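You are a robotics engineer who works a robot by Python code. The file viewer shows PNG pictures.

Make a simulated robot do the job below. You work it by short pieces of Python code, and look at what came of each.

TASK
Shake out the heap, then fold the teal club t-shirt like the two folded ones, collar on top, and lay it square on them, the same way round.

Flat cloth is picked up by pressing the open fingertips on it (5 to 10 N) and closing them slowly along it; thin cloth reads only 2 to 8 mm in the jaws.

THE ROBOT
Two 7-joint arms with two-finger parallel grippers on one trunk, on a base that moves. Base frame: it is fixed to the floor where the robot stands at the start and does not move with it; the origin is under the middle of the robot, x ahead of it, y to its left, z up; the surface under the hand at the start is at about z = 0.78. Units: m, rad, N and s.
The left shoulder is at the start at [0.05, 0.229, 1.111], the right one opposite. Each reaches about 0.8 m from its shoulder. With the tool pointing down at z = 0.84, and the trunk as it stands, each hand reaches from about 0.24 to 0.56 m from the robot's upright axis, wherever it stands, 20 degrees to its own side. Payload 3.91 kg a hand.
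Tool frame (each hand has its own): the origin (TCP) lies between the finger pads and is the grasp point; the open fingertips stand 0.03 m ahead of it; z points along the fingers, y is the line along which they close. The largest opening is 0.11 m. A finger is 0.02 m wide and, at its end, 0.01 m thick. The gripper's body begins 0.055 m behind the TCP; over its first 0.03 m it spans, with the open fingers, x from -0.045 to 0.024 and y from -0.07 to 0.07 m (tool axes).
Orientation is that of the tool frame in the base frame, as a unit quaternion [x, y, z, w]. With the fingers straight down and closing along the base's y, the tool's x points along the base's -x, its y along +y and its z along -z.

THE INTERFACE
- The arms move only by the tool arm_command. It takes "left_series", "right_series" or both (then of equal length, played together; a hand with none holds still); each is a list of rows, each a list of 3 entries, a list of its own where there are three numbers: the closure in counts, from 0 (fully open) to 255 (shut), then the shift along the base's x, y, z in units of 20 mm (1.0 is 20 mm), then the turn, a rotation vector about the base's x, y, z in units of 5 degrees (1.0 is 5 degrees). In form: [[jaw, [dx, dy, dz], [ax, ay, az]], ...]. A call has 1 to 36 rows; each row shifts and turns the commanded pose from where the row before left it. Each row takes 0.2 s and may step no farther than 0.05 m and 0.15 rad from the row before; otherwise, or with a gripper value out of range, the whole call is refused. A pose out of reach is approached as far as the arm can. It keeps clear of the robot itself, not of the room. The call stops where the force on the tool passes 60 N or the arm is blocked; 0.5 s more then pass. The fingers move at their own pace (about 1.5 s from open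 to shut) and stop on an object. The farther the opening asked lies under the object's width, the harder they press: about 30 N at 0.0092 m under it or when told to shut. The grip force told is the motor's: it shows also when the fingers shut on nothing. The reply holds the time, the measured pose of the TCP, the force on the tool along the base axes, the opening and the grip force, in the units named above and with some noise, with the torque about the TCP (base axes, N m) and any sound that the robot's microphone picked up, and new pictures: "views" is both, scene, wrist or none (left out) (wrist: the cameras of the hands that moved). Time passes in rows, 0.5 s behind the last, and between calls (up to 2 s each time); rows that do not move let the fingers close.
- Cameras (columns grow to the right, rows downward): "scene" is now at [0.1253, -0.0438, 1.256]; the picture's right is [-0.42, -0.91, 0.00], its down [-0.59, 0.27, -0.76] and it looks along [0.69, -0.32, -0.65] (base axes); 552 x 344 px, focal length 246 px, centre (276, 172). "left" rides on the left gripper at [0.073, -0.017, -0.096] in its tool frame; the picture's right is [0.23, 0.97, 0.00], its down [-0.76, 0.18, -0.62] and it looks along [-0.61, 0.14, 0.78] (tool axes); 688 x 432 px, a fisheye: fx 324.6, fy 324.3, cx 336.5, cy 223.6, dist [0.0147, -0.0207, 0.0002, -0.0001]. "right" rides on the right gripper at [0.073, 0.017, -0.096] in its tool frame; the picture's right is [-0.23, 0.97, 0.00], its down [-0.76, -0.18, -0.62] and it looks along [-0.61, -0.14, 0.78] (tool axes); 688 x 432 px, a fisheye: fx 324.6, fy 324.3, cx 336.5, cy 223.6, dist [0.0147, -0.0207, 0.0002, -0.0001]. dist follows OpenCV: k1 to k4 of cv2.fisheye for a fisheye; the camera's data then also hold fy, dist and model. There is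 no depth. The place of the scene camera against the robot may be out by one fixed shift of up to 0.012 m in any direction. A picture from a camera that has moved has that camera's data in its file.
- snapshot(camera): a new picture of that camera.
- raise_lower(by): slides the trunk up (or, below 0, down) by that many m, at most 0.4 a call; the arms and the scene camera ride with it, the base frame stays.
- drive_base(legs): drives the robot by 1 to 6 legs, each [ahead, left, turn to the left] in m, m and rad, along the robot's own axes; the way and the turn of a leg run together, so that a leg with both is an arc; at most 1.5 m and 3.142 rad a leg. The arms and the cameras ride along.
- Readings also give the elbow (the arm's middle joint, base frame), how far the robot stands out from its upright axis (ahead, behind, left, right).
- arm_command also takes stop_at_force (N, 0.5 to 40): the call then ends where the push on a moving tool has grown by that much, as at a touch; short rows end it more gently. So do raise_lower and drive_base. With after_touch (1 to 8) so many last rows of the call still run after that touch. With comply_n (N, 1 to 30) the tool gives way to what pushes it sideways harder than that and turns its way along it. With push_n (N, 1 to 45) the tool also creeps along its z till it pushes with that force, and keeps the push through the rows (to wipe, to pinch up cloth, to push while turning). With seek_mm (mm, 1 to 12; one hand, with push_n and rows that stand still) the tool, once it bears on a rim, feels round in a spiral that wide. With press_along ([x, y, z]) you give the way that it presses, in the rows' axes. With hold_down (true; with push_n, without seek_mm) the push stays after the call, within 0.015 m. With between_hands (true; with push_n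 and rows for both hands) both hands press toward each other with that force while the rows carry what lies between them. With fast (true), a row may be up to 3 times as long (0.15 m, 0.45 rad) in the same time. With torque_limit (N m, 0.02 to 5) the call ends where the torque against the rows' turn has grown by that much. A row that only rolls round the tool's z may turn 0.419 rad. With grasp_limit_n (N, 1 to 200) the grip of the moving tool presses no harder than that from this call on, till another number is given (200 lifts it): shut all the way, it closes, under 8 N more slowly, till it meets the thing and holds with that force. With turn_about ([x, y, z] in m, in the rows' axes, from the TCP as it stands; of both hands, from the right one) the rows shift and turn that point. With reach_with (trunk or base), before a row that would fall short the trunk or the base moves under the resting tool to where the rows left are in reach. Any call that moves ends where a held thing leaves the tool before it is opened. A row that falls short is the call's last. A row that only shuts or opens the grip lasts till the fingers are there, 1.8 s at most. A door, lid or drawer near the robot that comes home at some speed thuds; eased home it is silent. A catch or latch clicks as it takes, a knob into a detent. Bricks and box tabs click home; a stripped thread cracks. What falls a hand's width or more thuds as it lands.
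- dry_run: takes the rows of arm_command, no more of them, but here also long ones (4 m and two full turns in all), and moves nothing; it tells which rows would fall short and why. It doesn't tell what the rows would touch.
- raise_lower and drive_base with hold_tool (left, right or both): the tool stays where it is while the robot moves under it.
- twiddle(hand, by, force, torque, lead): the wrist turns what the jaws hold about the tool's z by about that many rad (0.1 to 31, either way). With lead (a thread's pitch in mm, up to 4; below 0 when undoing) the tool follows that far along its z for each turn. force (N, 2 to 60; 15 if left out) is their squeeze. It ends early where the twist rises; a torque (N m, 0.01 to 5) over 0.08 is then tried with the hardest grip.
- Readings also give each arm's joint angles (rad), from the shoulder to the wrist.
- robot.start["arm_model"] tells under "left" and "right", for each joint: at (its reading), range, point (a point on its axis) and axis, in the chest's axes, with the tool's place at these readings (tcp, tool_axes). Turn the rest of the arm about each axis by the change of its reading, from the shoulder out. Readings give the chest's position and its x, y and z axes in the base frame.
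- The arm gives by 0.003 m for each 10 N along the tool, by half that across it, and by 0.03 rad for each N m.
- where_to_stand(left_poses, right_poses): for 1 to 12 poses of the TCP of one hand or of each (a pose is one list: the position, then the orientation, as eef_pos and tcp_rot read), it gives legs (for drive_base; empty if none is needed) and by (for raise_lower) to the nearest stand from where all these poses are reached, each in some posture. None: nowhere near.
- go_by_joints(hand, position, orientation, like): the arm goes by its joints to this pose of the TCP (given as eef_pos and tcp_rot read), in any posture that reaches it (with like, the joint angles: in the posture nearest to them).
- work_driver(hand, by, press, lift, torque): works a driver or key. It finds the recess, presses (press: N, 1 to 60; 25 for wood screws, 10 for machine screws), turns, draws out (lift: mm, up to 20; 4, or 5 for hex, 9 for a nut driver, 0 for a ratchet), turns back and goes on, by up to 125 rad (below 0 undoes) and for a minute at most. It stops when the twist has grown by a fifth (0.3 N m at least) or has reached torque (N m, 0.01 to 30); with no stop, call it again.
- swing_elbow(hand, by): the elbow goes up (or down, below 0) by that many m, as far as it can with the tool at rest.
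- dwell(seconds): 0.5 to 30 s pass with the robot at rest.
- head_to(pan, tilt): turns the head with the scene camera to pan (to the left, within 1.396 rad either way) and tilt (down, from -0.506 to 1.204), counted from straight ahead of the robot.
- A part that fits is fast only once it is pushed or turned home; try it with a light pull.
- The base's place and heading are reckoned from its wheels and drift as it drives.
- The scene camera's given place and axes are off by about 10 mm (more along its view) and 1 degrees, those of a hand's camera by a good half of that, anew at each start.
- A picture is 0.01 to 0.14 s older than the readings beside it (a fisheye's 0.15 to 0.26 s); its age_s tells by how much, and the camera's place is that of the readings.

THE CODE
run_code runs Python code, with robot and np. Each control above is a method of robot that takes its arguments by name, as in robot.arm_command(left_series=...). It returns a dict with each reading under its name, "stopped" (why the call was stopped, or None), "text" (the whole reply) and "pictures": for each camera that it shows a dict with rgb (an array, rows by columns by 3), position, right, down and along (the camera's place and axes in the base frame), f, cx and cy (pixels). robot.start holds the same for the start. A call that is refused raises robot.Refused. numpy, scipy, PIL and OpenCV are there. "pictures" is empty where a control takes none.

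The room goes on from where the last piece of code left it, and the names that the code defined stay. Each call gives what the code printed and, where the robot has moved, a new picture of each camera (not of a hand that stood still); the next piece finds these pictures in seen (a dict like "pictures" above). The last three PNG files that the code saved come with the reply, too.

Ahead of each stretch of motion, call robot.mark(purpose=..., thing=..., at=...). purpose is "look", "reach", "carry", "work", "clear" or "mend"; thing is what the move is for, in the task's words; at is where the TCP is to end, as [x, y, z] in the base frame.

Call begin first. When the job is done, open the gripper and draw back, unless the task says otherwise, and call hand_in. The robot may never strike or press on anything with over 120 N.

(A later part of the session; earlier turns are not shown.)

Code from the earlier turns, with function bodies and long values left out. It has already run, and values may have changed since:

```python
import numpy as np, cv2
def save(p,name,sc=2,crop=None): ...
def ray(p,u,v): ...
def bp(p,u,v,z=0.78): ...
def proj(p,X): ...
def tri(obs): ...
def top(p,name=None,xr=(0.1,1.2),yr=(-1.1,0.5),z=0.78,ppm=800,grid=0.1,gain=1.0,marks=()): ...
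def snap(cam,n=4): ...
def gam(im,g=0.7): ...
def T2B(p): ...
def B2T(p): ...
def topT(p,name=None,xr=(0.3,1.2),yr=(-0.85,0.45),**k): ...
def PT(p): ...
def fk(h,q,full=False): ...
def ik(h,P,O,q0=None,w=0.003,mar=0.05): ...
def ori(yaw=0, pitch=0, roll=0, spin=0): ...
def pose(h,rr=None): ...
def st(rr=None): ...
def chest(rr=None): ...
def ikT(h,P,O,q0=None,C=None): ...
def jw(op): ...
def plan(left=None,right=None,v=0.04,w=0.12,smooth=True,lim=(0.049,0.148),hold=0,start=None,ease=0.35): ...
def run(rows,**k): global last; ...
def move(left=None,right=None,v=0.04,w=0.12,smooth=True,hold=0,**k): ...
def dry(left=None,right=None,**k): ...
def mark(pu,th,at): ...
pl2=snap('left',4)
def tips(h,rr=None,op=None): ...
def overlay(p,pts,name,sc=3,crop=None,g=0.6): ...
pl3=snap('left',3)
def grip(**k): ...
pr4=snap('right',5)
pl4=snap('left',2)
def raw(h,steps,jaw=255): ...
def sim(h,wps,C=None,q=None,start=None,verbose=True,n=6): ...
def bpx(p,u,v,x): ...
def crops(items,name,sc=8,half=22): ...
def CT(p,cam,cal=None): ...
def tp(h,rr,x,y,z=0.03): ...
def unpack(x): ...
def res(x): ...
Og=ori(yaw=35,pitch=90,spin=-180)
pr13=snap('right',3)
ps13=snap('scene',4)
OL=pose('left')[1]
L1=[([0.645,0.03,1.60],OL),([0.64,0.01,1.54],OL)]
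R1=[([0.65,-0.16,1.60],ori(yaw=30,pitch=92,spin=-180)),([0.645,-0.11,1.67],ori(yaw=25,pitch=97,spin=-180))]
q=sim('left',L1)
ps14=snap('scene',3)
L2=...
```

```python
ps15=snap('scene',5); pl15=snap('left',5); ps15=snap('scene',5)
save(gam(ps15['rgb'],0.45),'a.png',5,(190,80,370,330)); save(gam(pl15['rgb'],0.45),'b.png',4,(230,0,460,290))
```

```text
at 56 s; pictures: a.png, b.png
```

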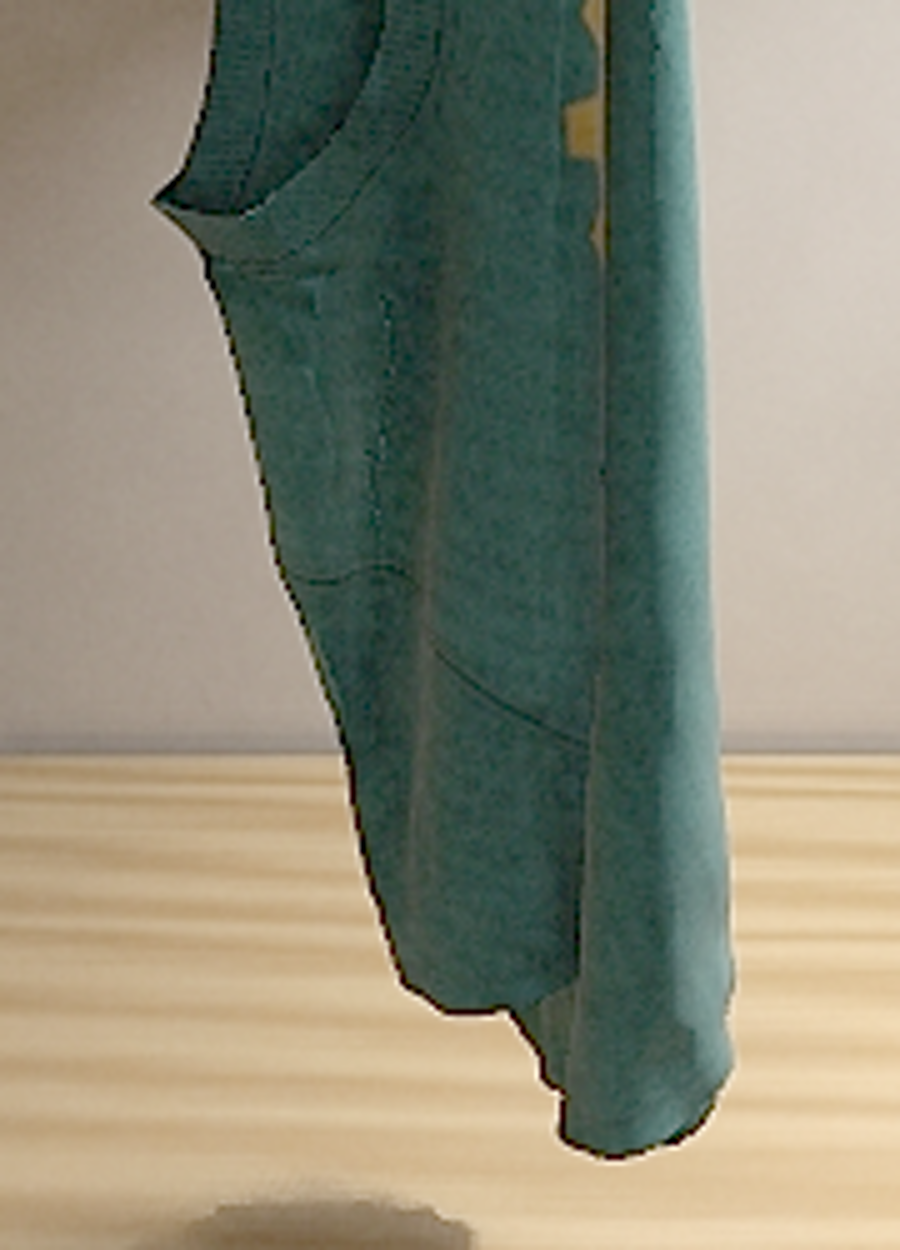

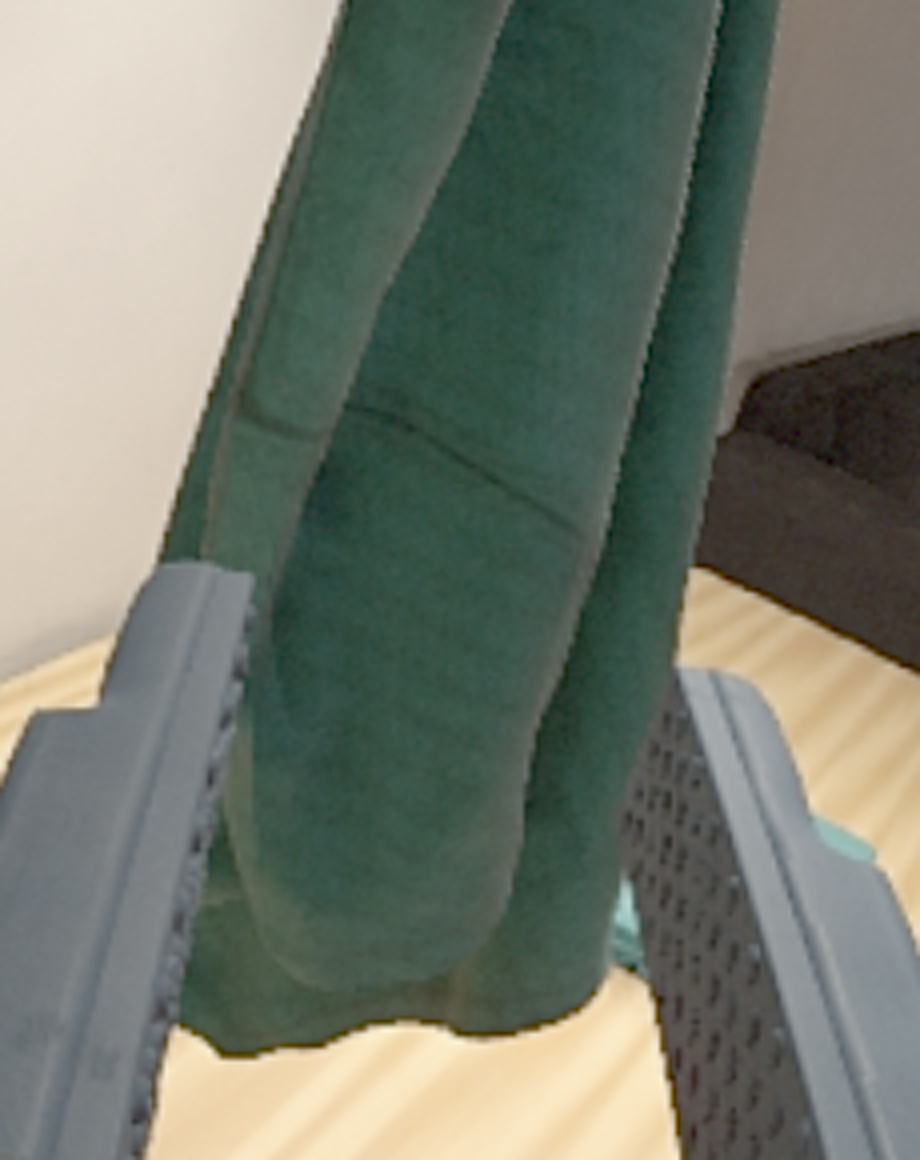

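```python
s15=CT(ps15,'scene'); l15=CT(pl15,'left')
print('seam top',tri([(s15,246.6,194.5),(l15,289.5,100.5)]))
print('seam ridge',tri([(s15,266,193),(l15,311,109)]))
print('seam 2',tri([(s15,277,210),(l15,375,134)]))
print('seam 2b',tri([(s15,277,210),(l15,317,101)]))
def edge_match(pa,uvs,pb,poly):
    poly=np.array(poly,float); pts=np.concatenate([np.linspace(poly[i],poly[i+1],40) for i in range(len(poly)-1)])
    for u,v in uvs:
        c=[tri([(pa,u,v),(pb,*w)]) for w in pts]; i=np.argmin([x[1][0] for x in c]); print((u,v),pts[i].round(1),c[i][0].round(4),round(c[i][1][0],4))
poly=[(231,132),(246.5,195),(257,223),(264,255),(270.5,276)]
edge_match(l15,[(300,60),(289.5,101),(283,130),(283,160),(287,200),(297,238)],s15,poly)
```

```text
seam top (array([ 0.68077624, -0.00260707,  1.23866386]), [np.float64(0.00449701810075973), np.float64(0.004497018100759389)])
seam ridge (array([ 0.68386318, -0.03901862,  1.23119518]), [np.float64(0.0033929795249079743), np.float64(0.003392979524908108)])
seam 2 (array([ 0.62276667, -0.05990325,  1.22811053]), [np.float64(0.005882033959869179), np.float64(0.005882033959869593)])
seam 2b (array([ 0.68207875, -0.06021177,  1.21683637]), [np.float64(0.01598642817186209), np.float64(0.015986428171862046)])
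(300, 60) [240.9 172.4] [0.6752 0.0047 1.2819] 0.0002
(289.5, 101) [245.3 190.2] [ 6.810e-01 -3.000e-04  1.243e+00] 0.0002
(283, 130) [249.5 202.9] [ 0.6867 -0.006   1.2117] 0.0001
(283, 160) [255.1 218. ] [ 0.6877 -0.0156  1.1759] 0.0001
(287, 200) [260.8 240.2] [ 0.6813 -0.0259  1.125 ] 0.0
(297, 238) [267.3 265.8] [ 0.6664 -0.039   1.07  ] 0.0
at 56 s; pictures: none, as the robot has not moved
```

```python
Ol=ori(yaw=-78,pitch=90,spin=180); dl=Ol[:,2]
edge=np.array([0.686,-0.016,1.18])
sim('left',[(edge-0.06*dl,Ol),(edge,Ol)])
move(left=[(edge-0.11*dl+[-0.01,0,0.015],ori(yaw=-72,pitch=90,spin=180)),(edge-0.055*dl,Ol)]); st()
pl16=snap('left',4); ps16=snap('scene',4)
l16=CT(pl16,'left'); s16=CT(ps16,'scene')
pts=np.array([edge+0.025*dl+Ol@np.array([x,y,0]) for x in(-.01,.01) for y in(-0.02,0.02)])
overlay(l16,pts,'a.png',4,(220,0,480,290),0.45); overlay(s16,pts,'b.png',6,(190,130,350,300),0.45)
```

```text
left [0.67 0.04 1.18] [ 1.41  0.83 -1.63  1.49  0.13  0.71 -1.87] err 0.0 0.0
left [ 0.69 -0.02  1.18] [ 1.4   0.68 -1.62  1.44  0.14  0.62 -1.87] err 0.0 0.0
t 57.3 stopped None chest [ 0.121 -0.048  1.275]
left [0.6749 0.038  1.1803] z [ 0.2  -0.98  0.  ] y [-0.98 -0.2  -0.  ] F [-1.4  0.1 -0.6] open 0.0398 grip 0.0 q [ 1.48  0.8  -1.74  1.48  0.25  0.72 -1.95] elb [0.4  0.39 1.25]
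right [ 0.6446 -0.1091  1.6698] z [0.9  0.42 0.12] y [ 0.42 -0.91  0.  ] F [ 0.3  0.5 -1.7] open 0.0022 grip 29.9 q [ 2.2   0.48 -1.18  1.44 -2.15  0.95  0.81] elb [ 0.4  -0.4   1.45]
at 59 s; pictures: scene, left, a.png, b.png
```

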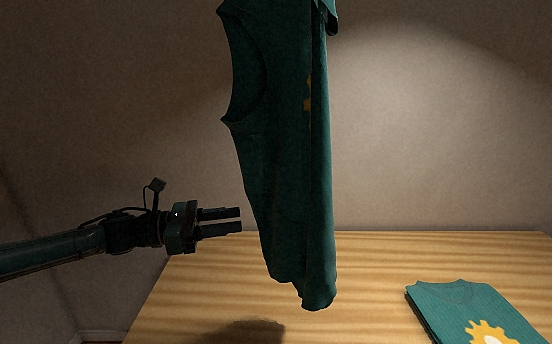

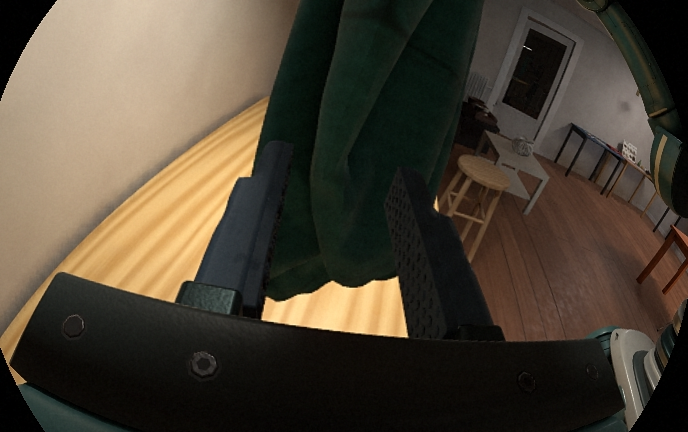

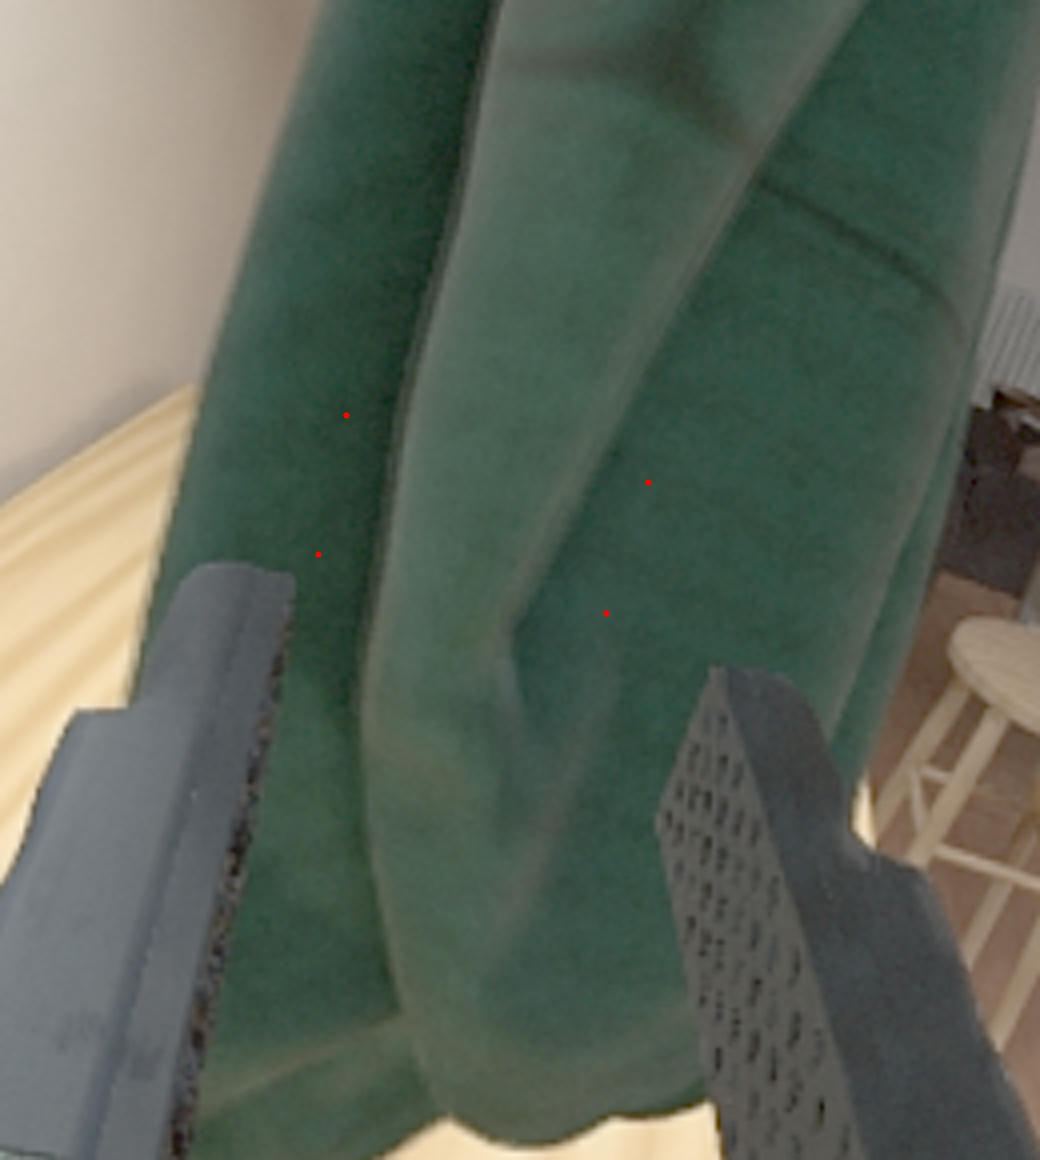

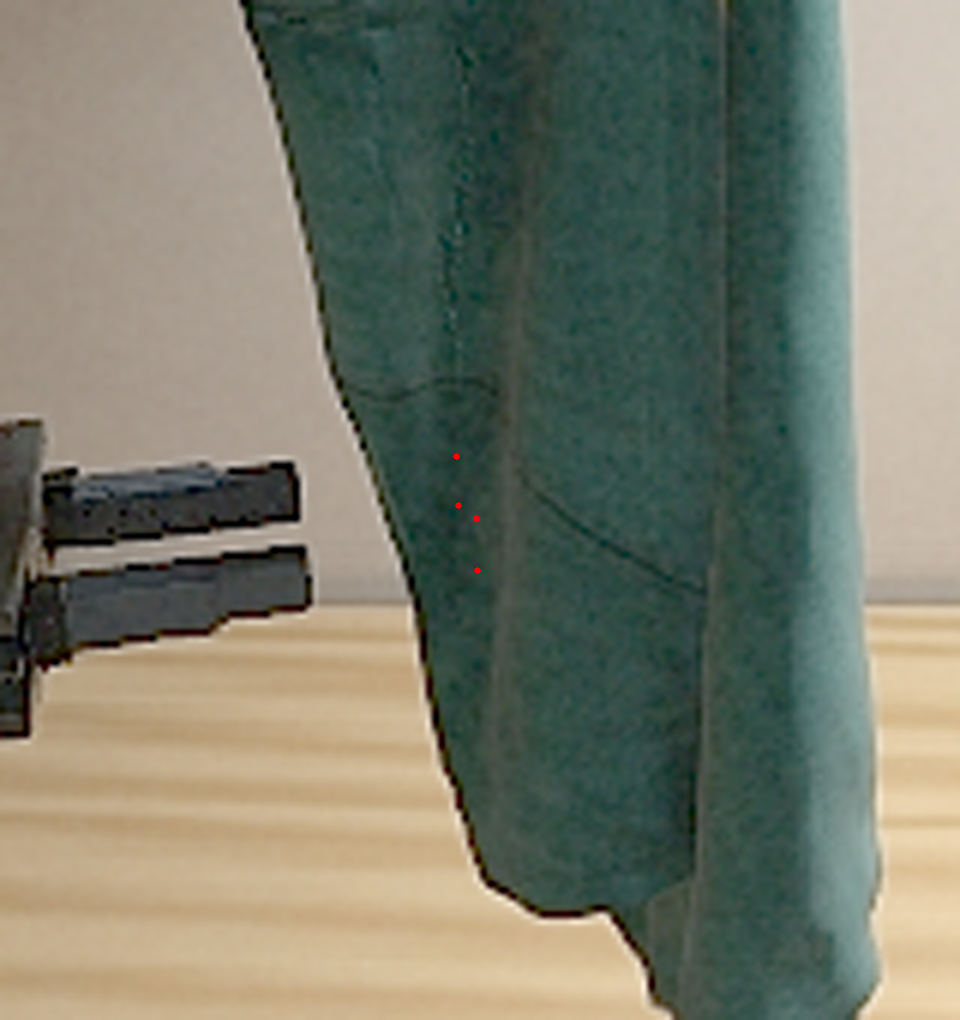

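```python
move(left=[(edge+[0.002,0,0]+0.0*dl,Ol)],v=0.02)
pl17=snap('left',2)
grip(left=255); st()
pl18=snap('left',3); ps18=snap('scene',3)
save(np.hstack([gam(pl17['rgb'],0.45)[0:300,220:480],gam(pl18['rgb'],0.45)[0:300,220:480]]),'a.png',3); save(gam(ps18['rgb'],0.45),'b.png',6,(190,130,350,300))
```

```text
t 61.2 stopped None chest [ 0.121 -0.048  1.275]
left [ 0.688  -0.0159  1.1791] z [ 0.21 -0.98  0.  ] y [-0.98 -0.21  0.01] F [-1.  -0.2 -0.4] open 0.0024 grip 30.3 q [ 1.46  0.67 -1.7   1.43  0.25  0.63 -1.94] elb [0.42 0.36 1.24]
right [ 0.6448 -0.1091  1.6696] z [0.9  0.42 0.12] y [ 0.42 -0.91  0.  ] F [ 0.4  0.4 -1.5] open 0.0022 grip 29.7 q [ 2.2   0.48 -1.18  1.44 -2.15  0.96  0.81] elb [ 0.4  -0.4   1.45]
at 62 s; pictures: scene, left, a.png, b.png
```

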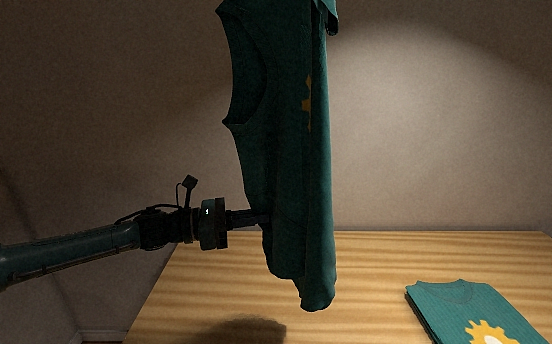

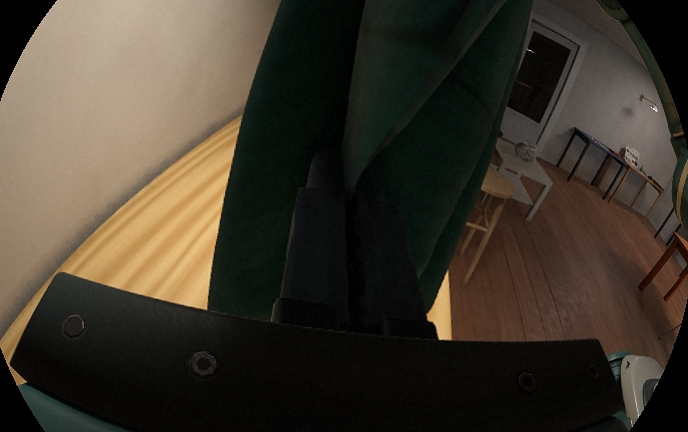

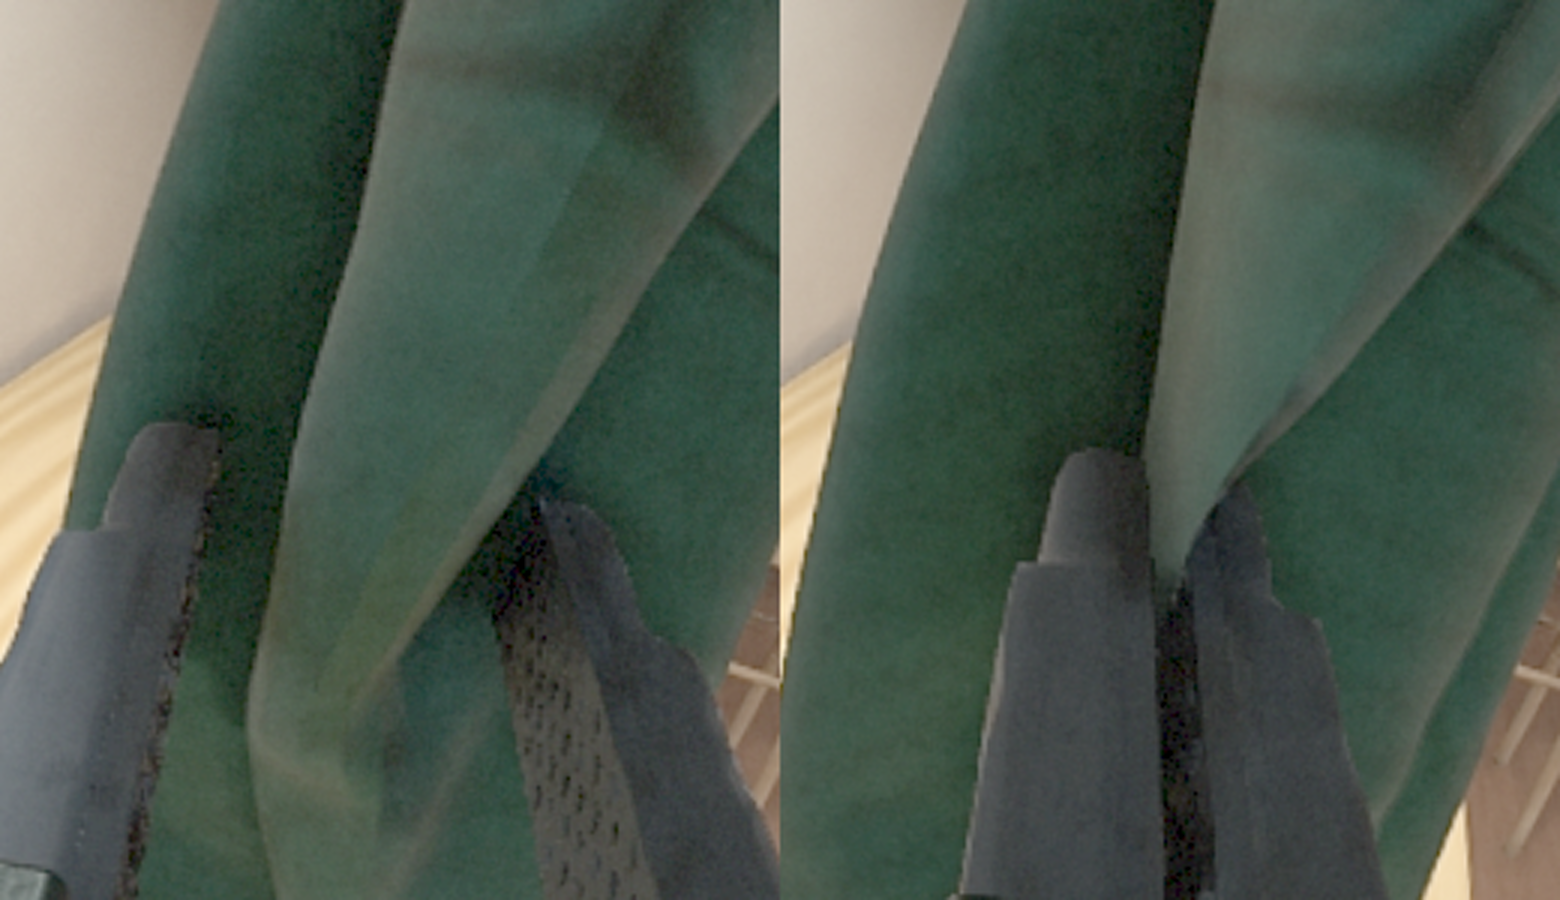

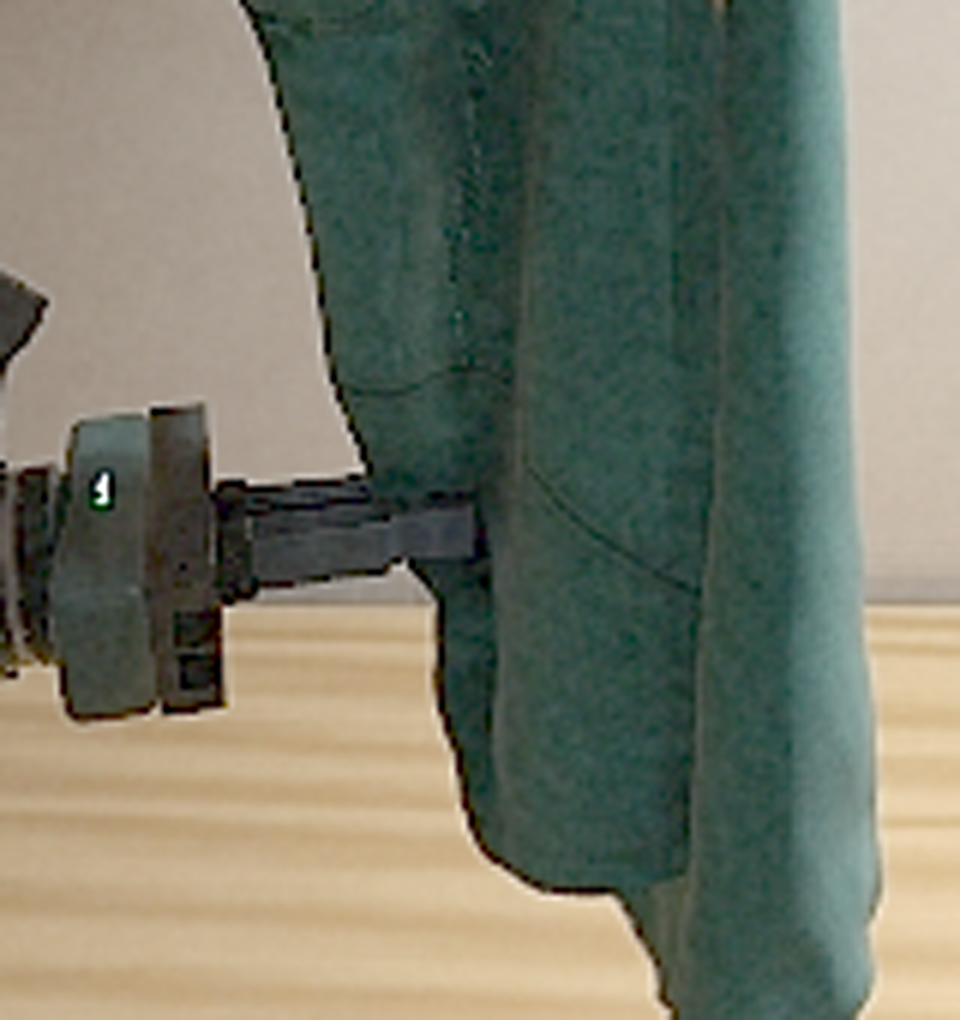

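```python
def tipw(T,O): return (np.array(T,float)-0.02*O[:,2],O)
OLs=ori(yaw=-12,pitch=75,spin=90); ORs=ori(yaw=12,pitch=75,spin=-90)
OLm=ori(yaw=-50,pitch=85,spin=140); ORm=ori(yaw=20,pitch=88,spin=-140)
L=[tipw([0.69,0.10,1.30],OLm),tipw([0.70,0.185,1.53],OLs)]
Rr=[tipw([0.68,-0.20,1.62],ORm),tipw([0.70,-0.281,1.53],ORs)]
sim('left',L);sim('right',Rr)
mark('work','shake out the heap',L[-1][0])
move(left=L,right=Rr,v=0.035); st()
last=robot.dwell(seconds=1.0)
ps19=snap('scene',3); save(gam(ps19['rgb'],0.5),'a.png',3)
```

```text
left [0.68 0.12 1.3 ] [ 1.97  1.09 -1.93  1.87 -0.08  0.14 -2.03] err 0.0 0.0
left [0.68 0.19 1.54] [ 2.92  0.66 -2.49  1.59 -1.29  0.53 -0.93] err 0.0 0.0
right [ 0.66 -0.21  1.62] [ 2.23  0.72 -1.29  1.52 -1.93  0.99 -0.01] err 0.0 0.0
right [ 0.68 -0.29  1.54] [ 2.22  0.88 -1.43  1.6  -1.84  1.09 -0.93] err 0.0 0.0
t 66.4 stopped None chest [ 0.121 -0.048  1.276]
left [0.6805 0.1888 1.5359] z [ 0.95 -0.19 -0.26] y [-0.25  0.05 -0.97] F [-1.1 -0.6 -0.7] open 0.0024 grip 30.0 q [ 2.78  0.77 -2.24  1.6  -1.5   0.69 -0.86] elb [0.26 0.39 1.49]
right [ 0.6815 -0.2851  1.5346] z [ 0.94  0.2  -0.26] y [0.25 0.05 0.97] F [ 0.3  0.8 -0.9] open 0.0024 grip 30.6 q [ 2.23  0.89 -1.44  1.6  -1.84  1.08 -0.92] elb [ 0.34 -0.5   1.41]
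at 68 s; pictures: scene, right, left, a.png
```

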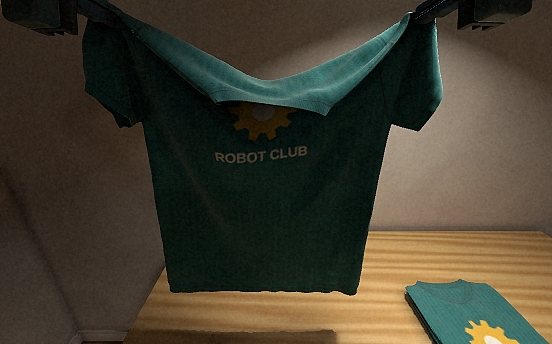

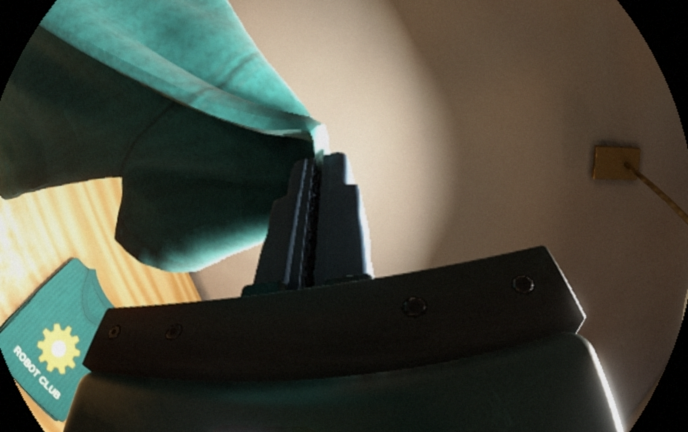

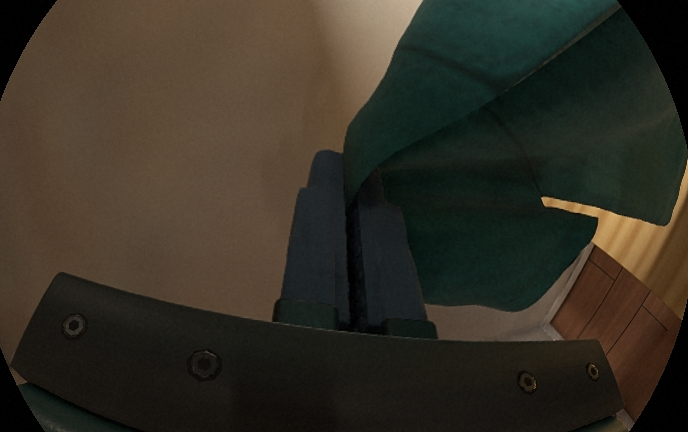

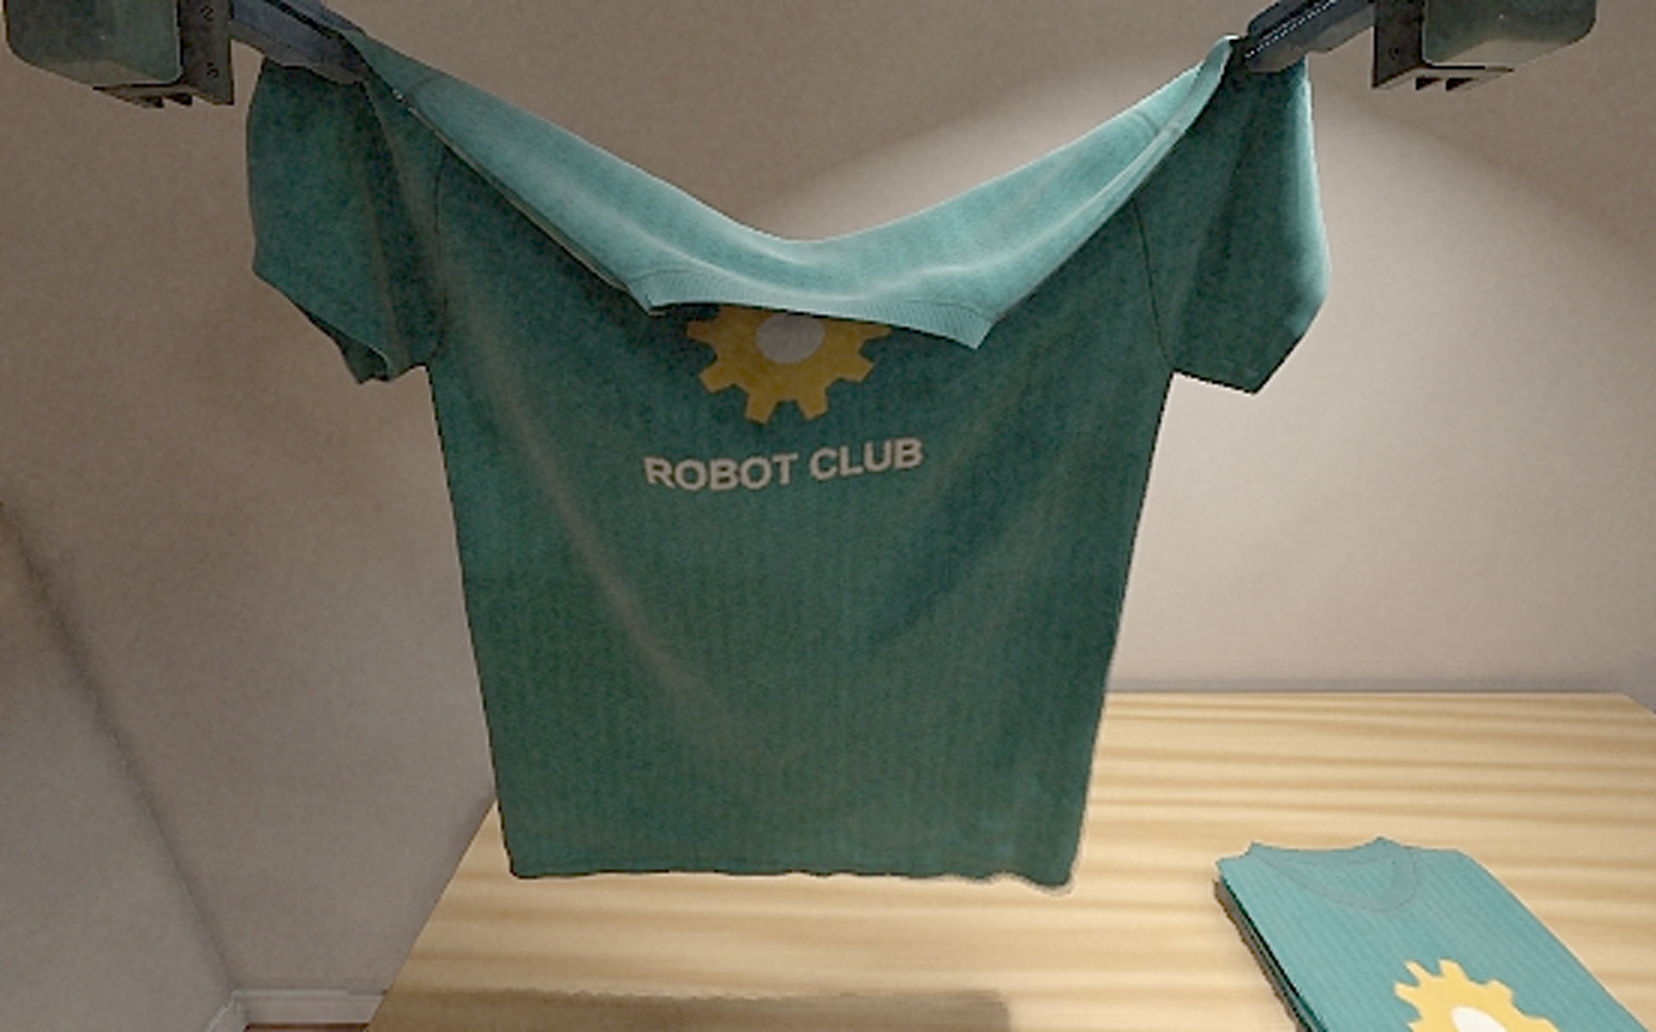

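```python
s19=CT(ps19,'scene'); pl19=snap('left',3); pr19=snap('right',3); l19=CT(pl19,'left'); a19=CT(pr19,'right')
print('armpitL',tri([(s19,143,122),(l19,542,197)]),'armpitR',tri([(s19,391,124),(a19,122,178)]))
for x in(0.68,0.70,0.72):
    print(x,[bpx(s19,u,v,x).round(3) for u,v in((170,292),(357,294),(263,113),(215,156),(307,151))])
print('text on stack',bp(CT(pr4,'right'),297,154,0.805),bp(CT(pr4,'right'),214,176,0.805))
save(gam(pl2['rgb'],0.6),'a.png',5,(470,0,688,300)); save(gam(pl3['rgb'],0.6),'b.png',5,(470,0,688,300)); save(gam(pl4['rgb'],0.6),'c.png',5,(420,0,688,150))
```

```text
armpitL (array([0.72979274, 0.19265722, 1.36363274]), [np.float64(0.0008556819666661685), np.float64(0.0008556819666663861)]) armpitR (array([ 0.72009275, -0.27173444,  1.35892269]), [np.float64(0.00036610338365086433), np.float64(0.0003661033836507903)])
0.68 [array([0.68 , 0.191, 0.977]), array([ 0.68 , -0.245,  0.971]), array([ 0.68 , -0.038,  1.387]), array([0.68 , 0.05 , 1.312]), array([ 0.68 , -0.114,  1.32 ])]
0.7 [array([0.7  , 0.203, 0.954]), array([ 0.7  , -0.253,  0.948]), array([ 0.7  , -0.037,  1.384]), array([0.7  , 0.055, 1.305]), array([ 0.7  , -0.117,  1.314])]
0.72 [array([0.72 , 0.215, 0.931]), array([ 0.72 , -0.262,  0.925]), array([ 0.72 , -0.036,  1.38 ]), array([0.72 , 0.061, 1.298]), array([ 0.72 , -0.119,  1.307])]
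text on stack [ 0.58152016 -0.52838612  0.805     ] [ 0.58597889 -0.6953549   0.805     ]
at 69 s; pictures: a.png, b.png, c.png
```

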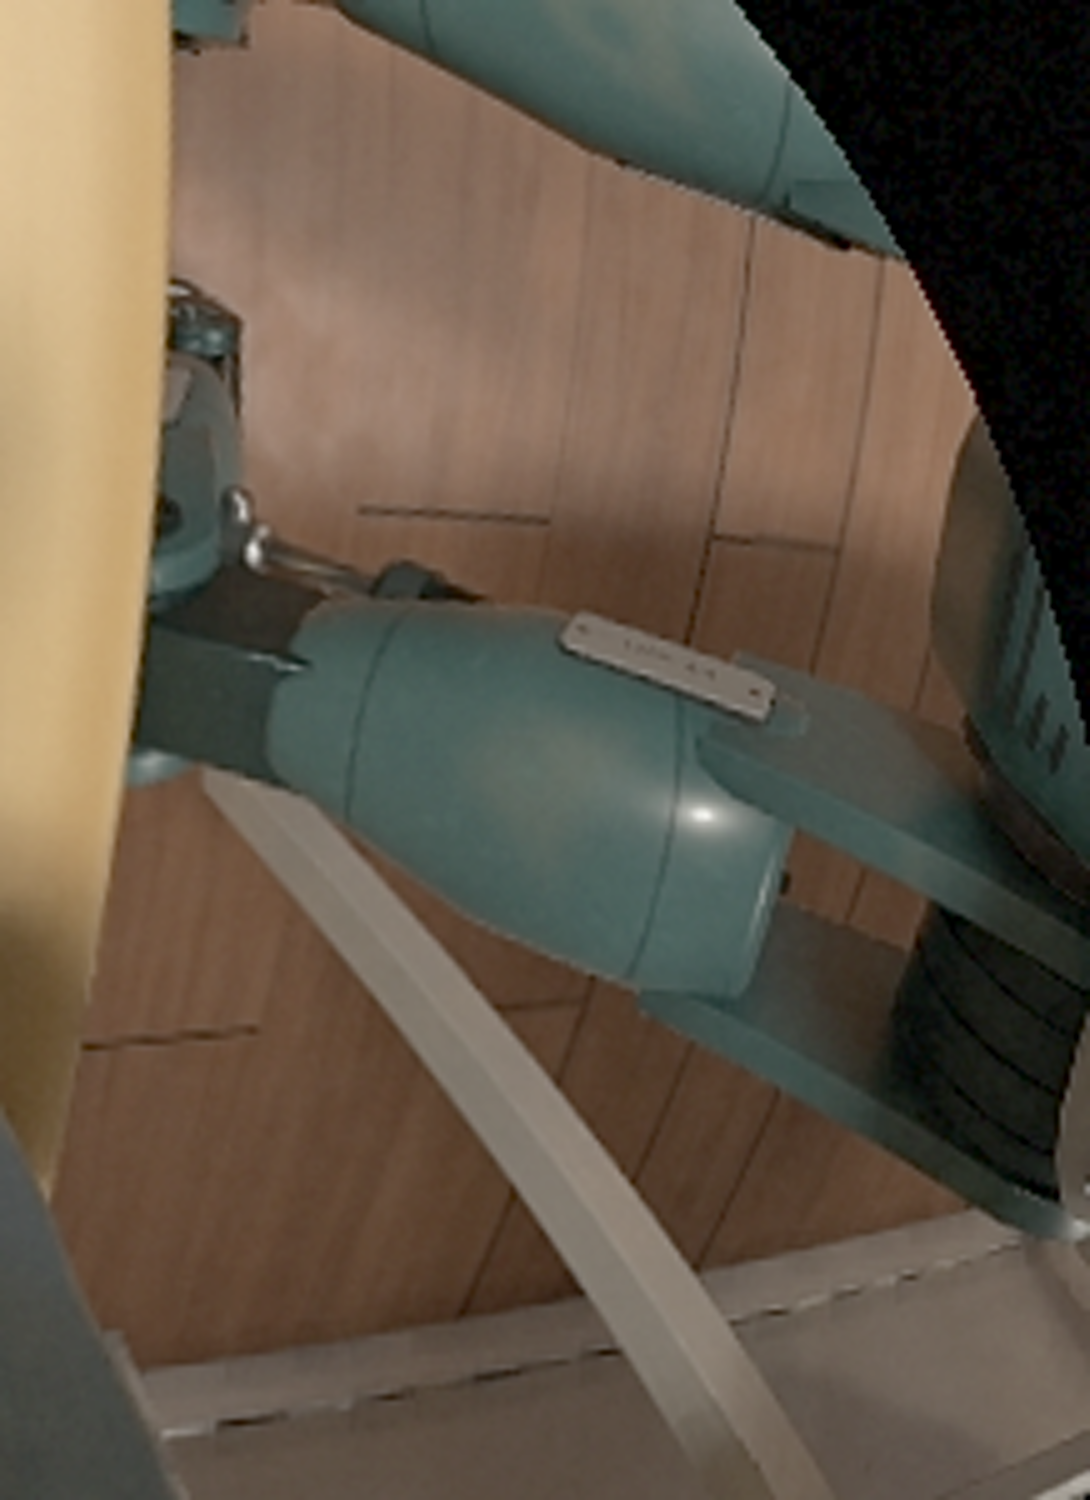

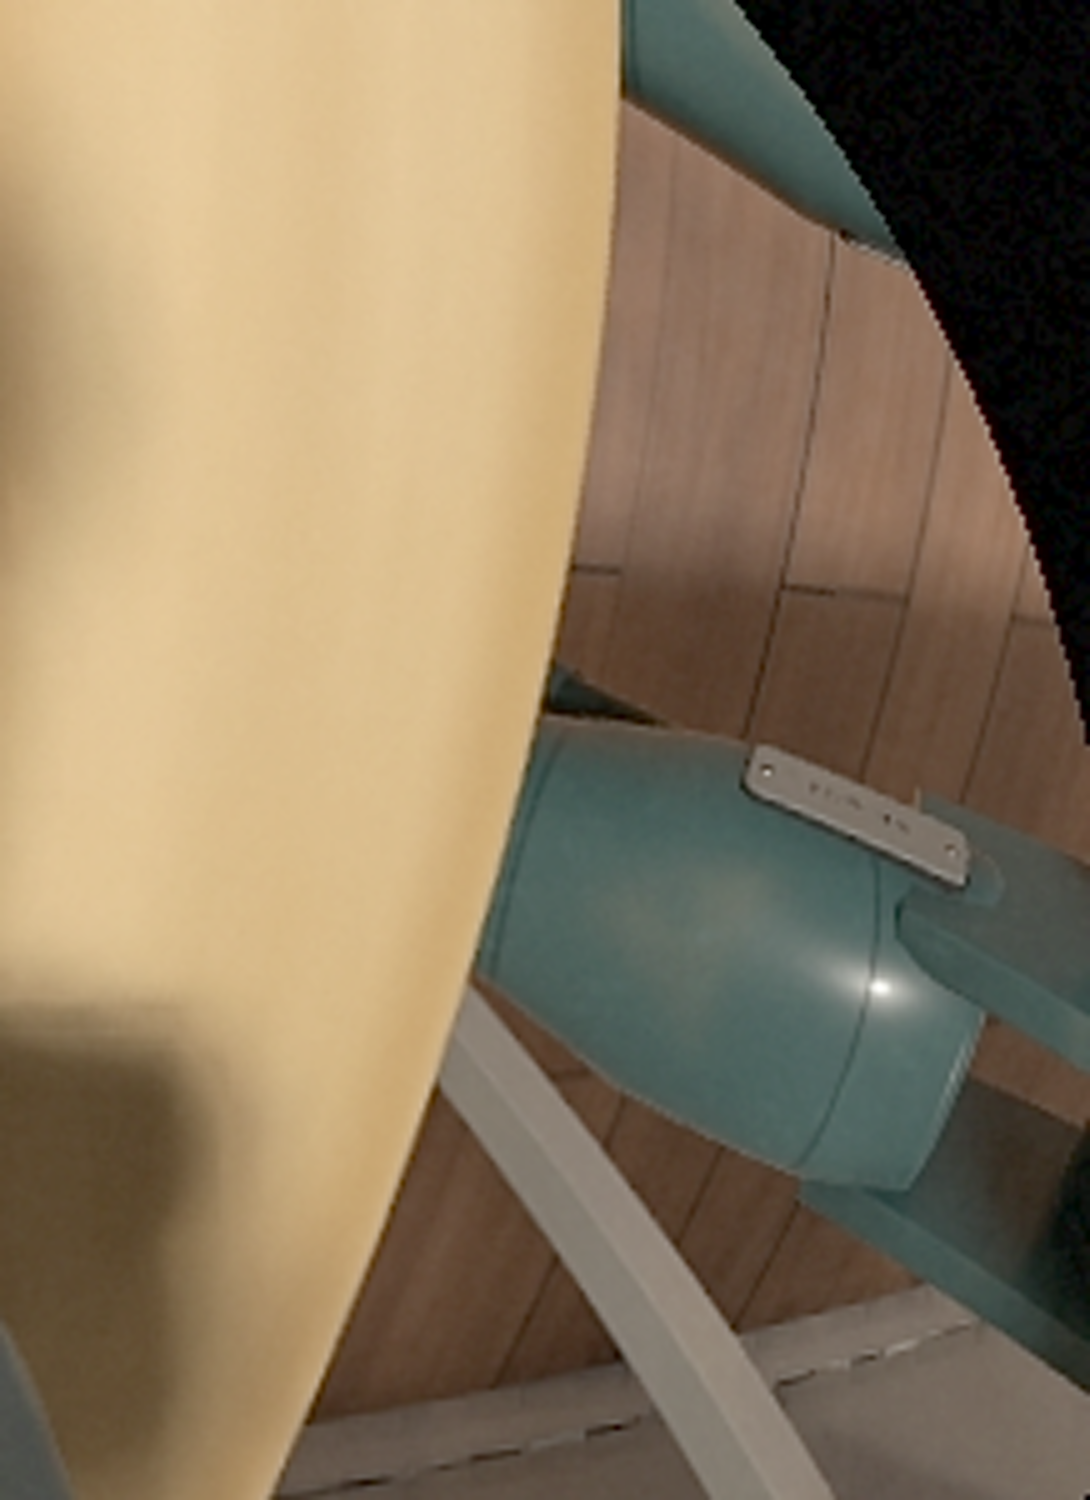

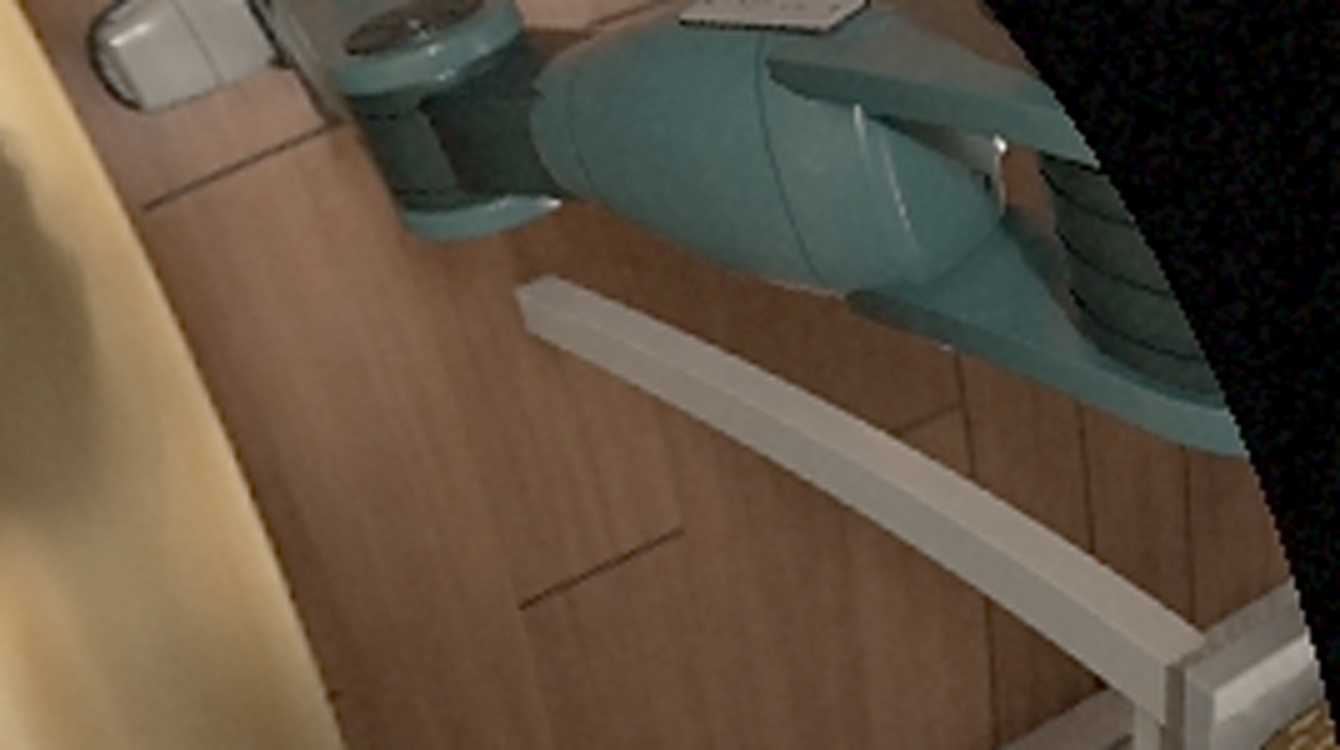

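```python
l4=CT(pl4,'left'); print('side table leg',bp(l4,527,58,0.0).round(2),'toe',bp(l4,440,10,0.03).round(2))
print('knee',tri([(CT(pl2,'left'),586,126),(CT(pl3,'left'),623,154)]))
PL,OL=pose('left');PR,OR=pose('right')
move(left=[(PL+[0,0.017,0],OL)],right=[(PR-[0,0.017,0],OR)],v=0.008,hold=2); st()
ps20=snap('scene',3); save(gam(ps20['rgb'],0.5),'a.png',3)
```

```text
side table leg [-0.07  0.39  0.  ] toe [0.21 0.07 0.03]
knee (array([0.1623065 , 0.02583904, 0.5966902 ]), [np.float64(0.0011424359512115661), np.float64(0.0011424359512116112)])
t 70.2 stopped None chest [ 0.121 -0.048  1.277]
left [0.6809 0.2054 1.5358] z [ 0.95 -0.2  -0.25] y [-0.25  0.05 -0.97] F [-0.9 -0.6 -0.8] open 0.0024 grip 30.1 q [ 2.71  0.84 -2.14  1.59 -1.53  0.75 -0.92] elb [0.27 0.4  1.47]
right [ 0.6814 -0.3018  1.5354] z [ 0.94  0.2  -0.26] y [0.25 0.06 0.97] F [ 0.3  0.7 -0.6] open 0.0024 grip 29.5 q [ 2.22  0.92 -1.43  1.59 -1.81  1.08 -0.98] elb [ 0.33 -0.51  1.4 ]
at 71 s; pictures: scene, right, left, a.png
```

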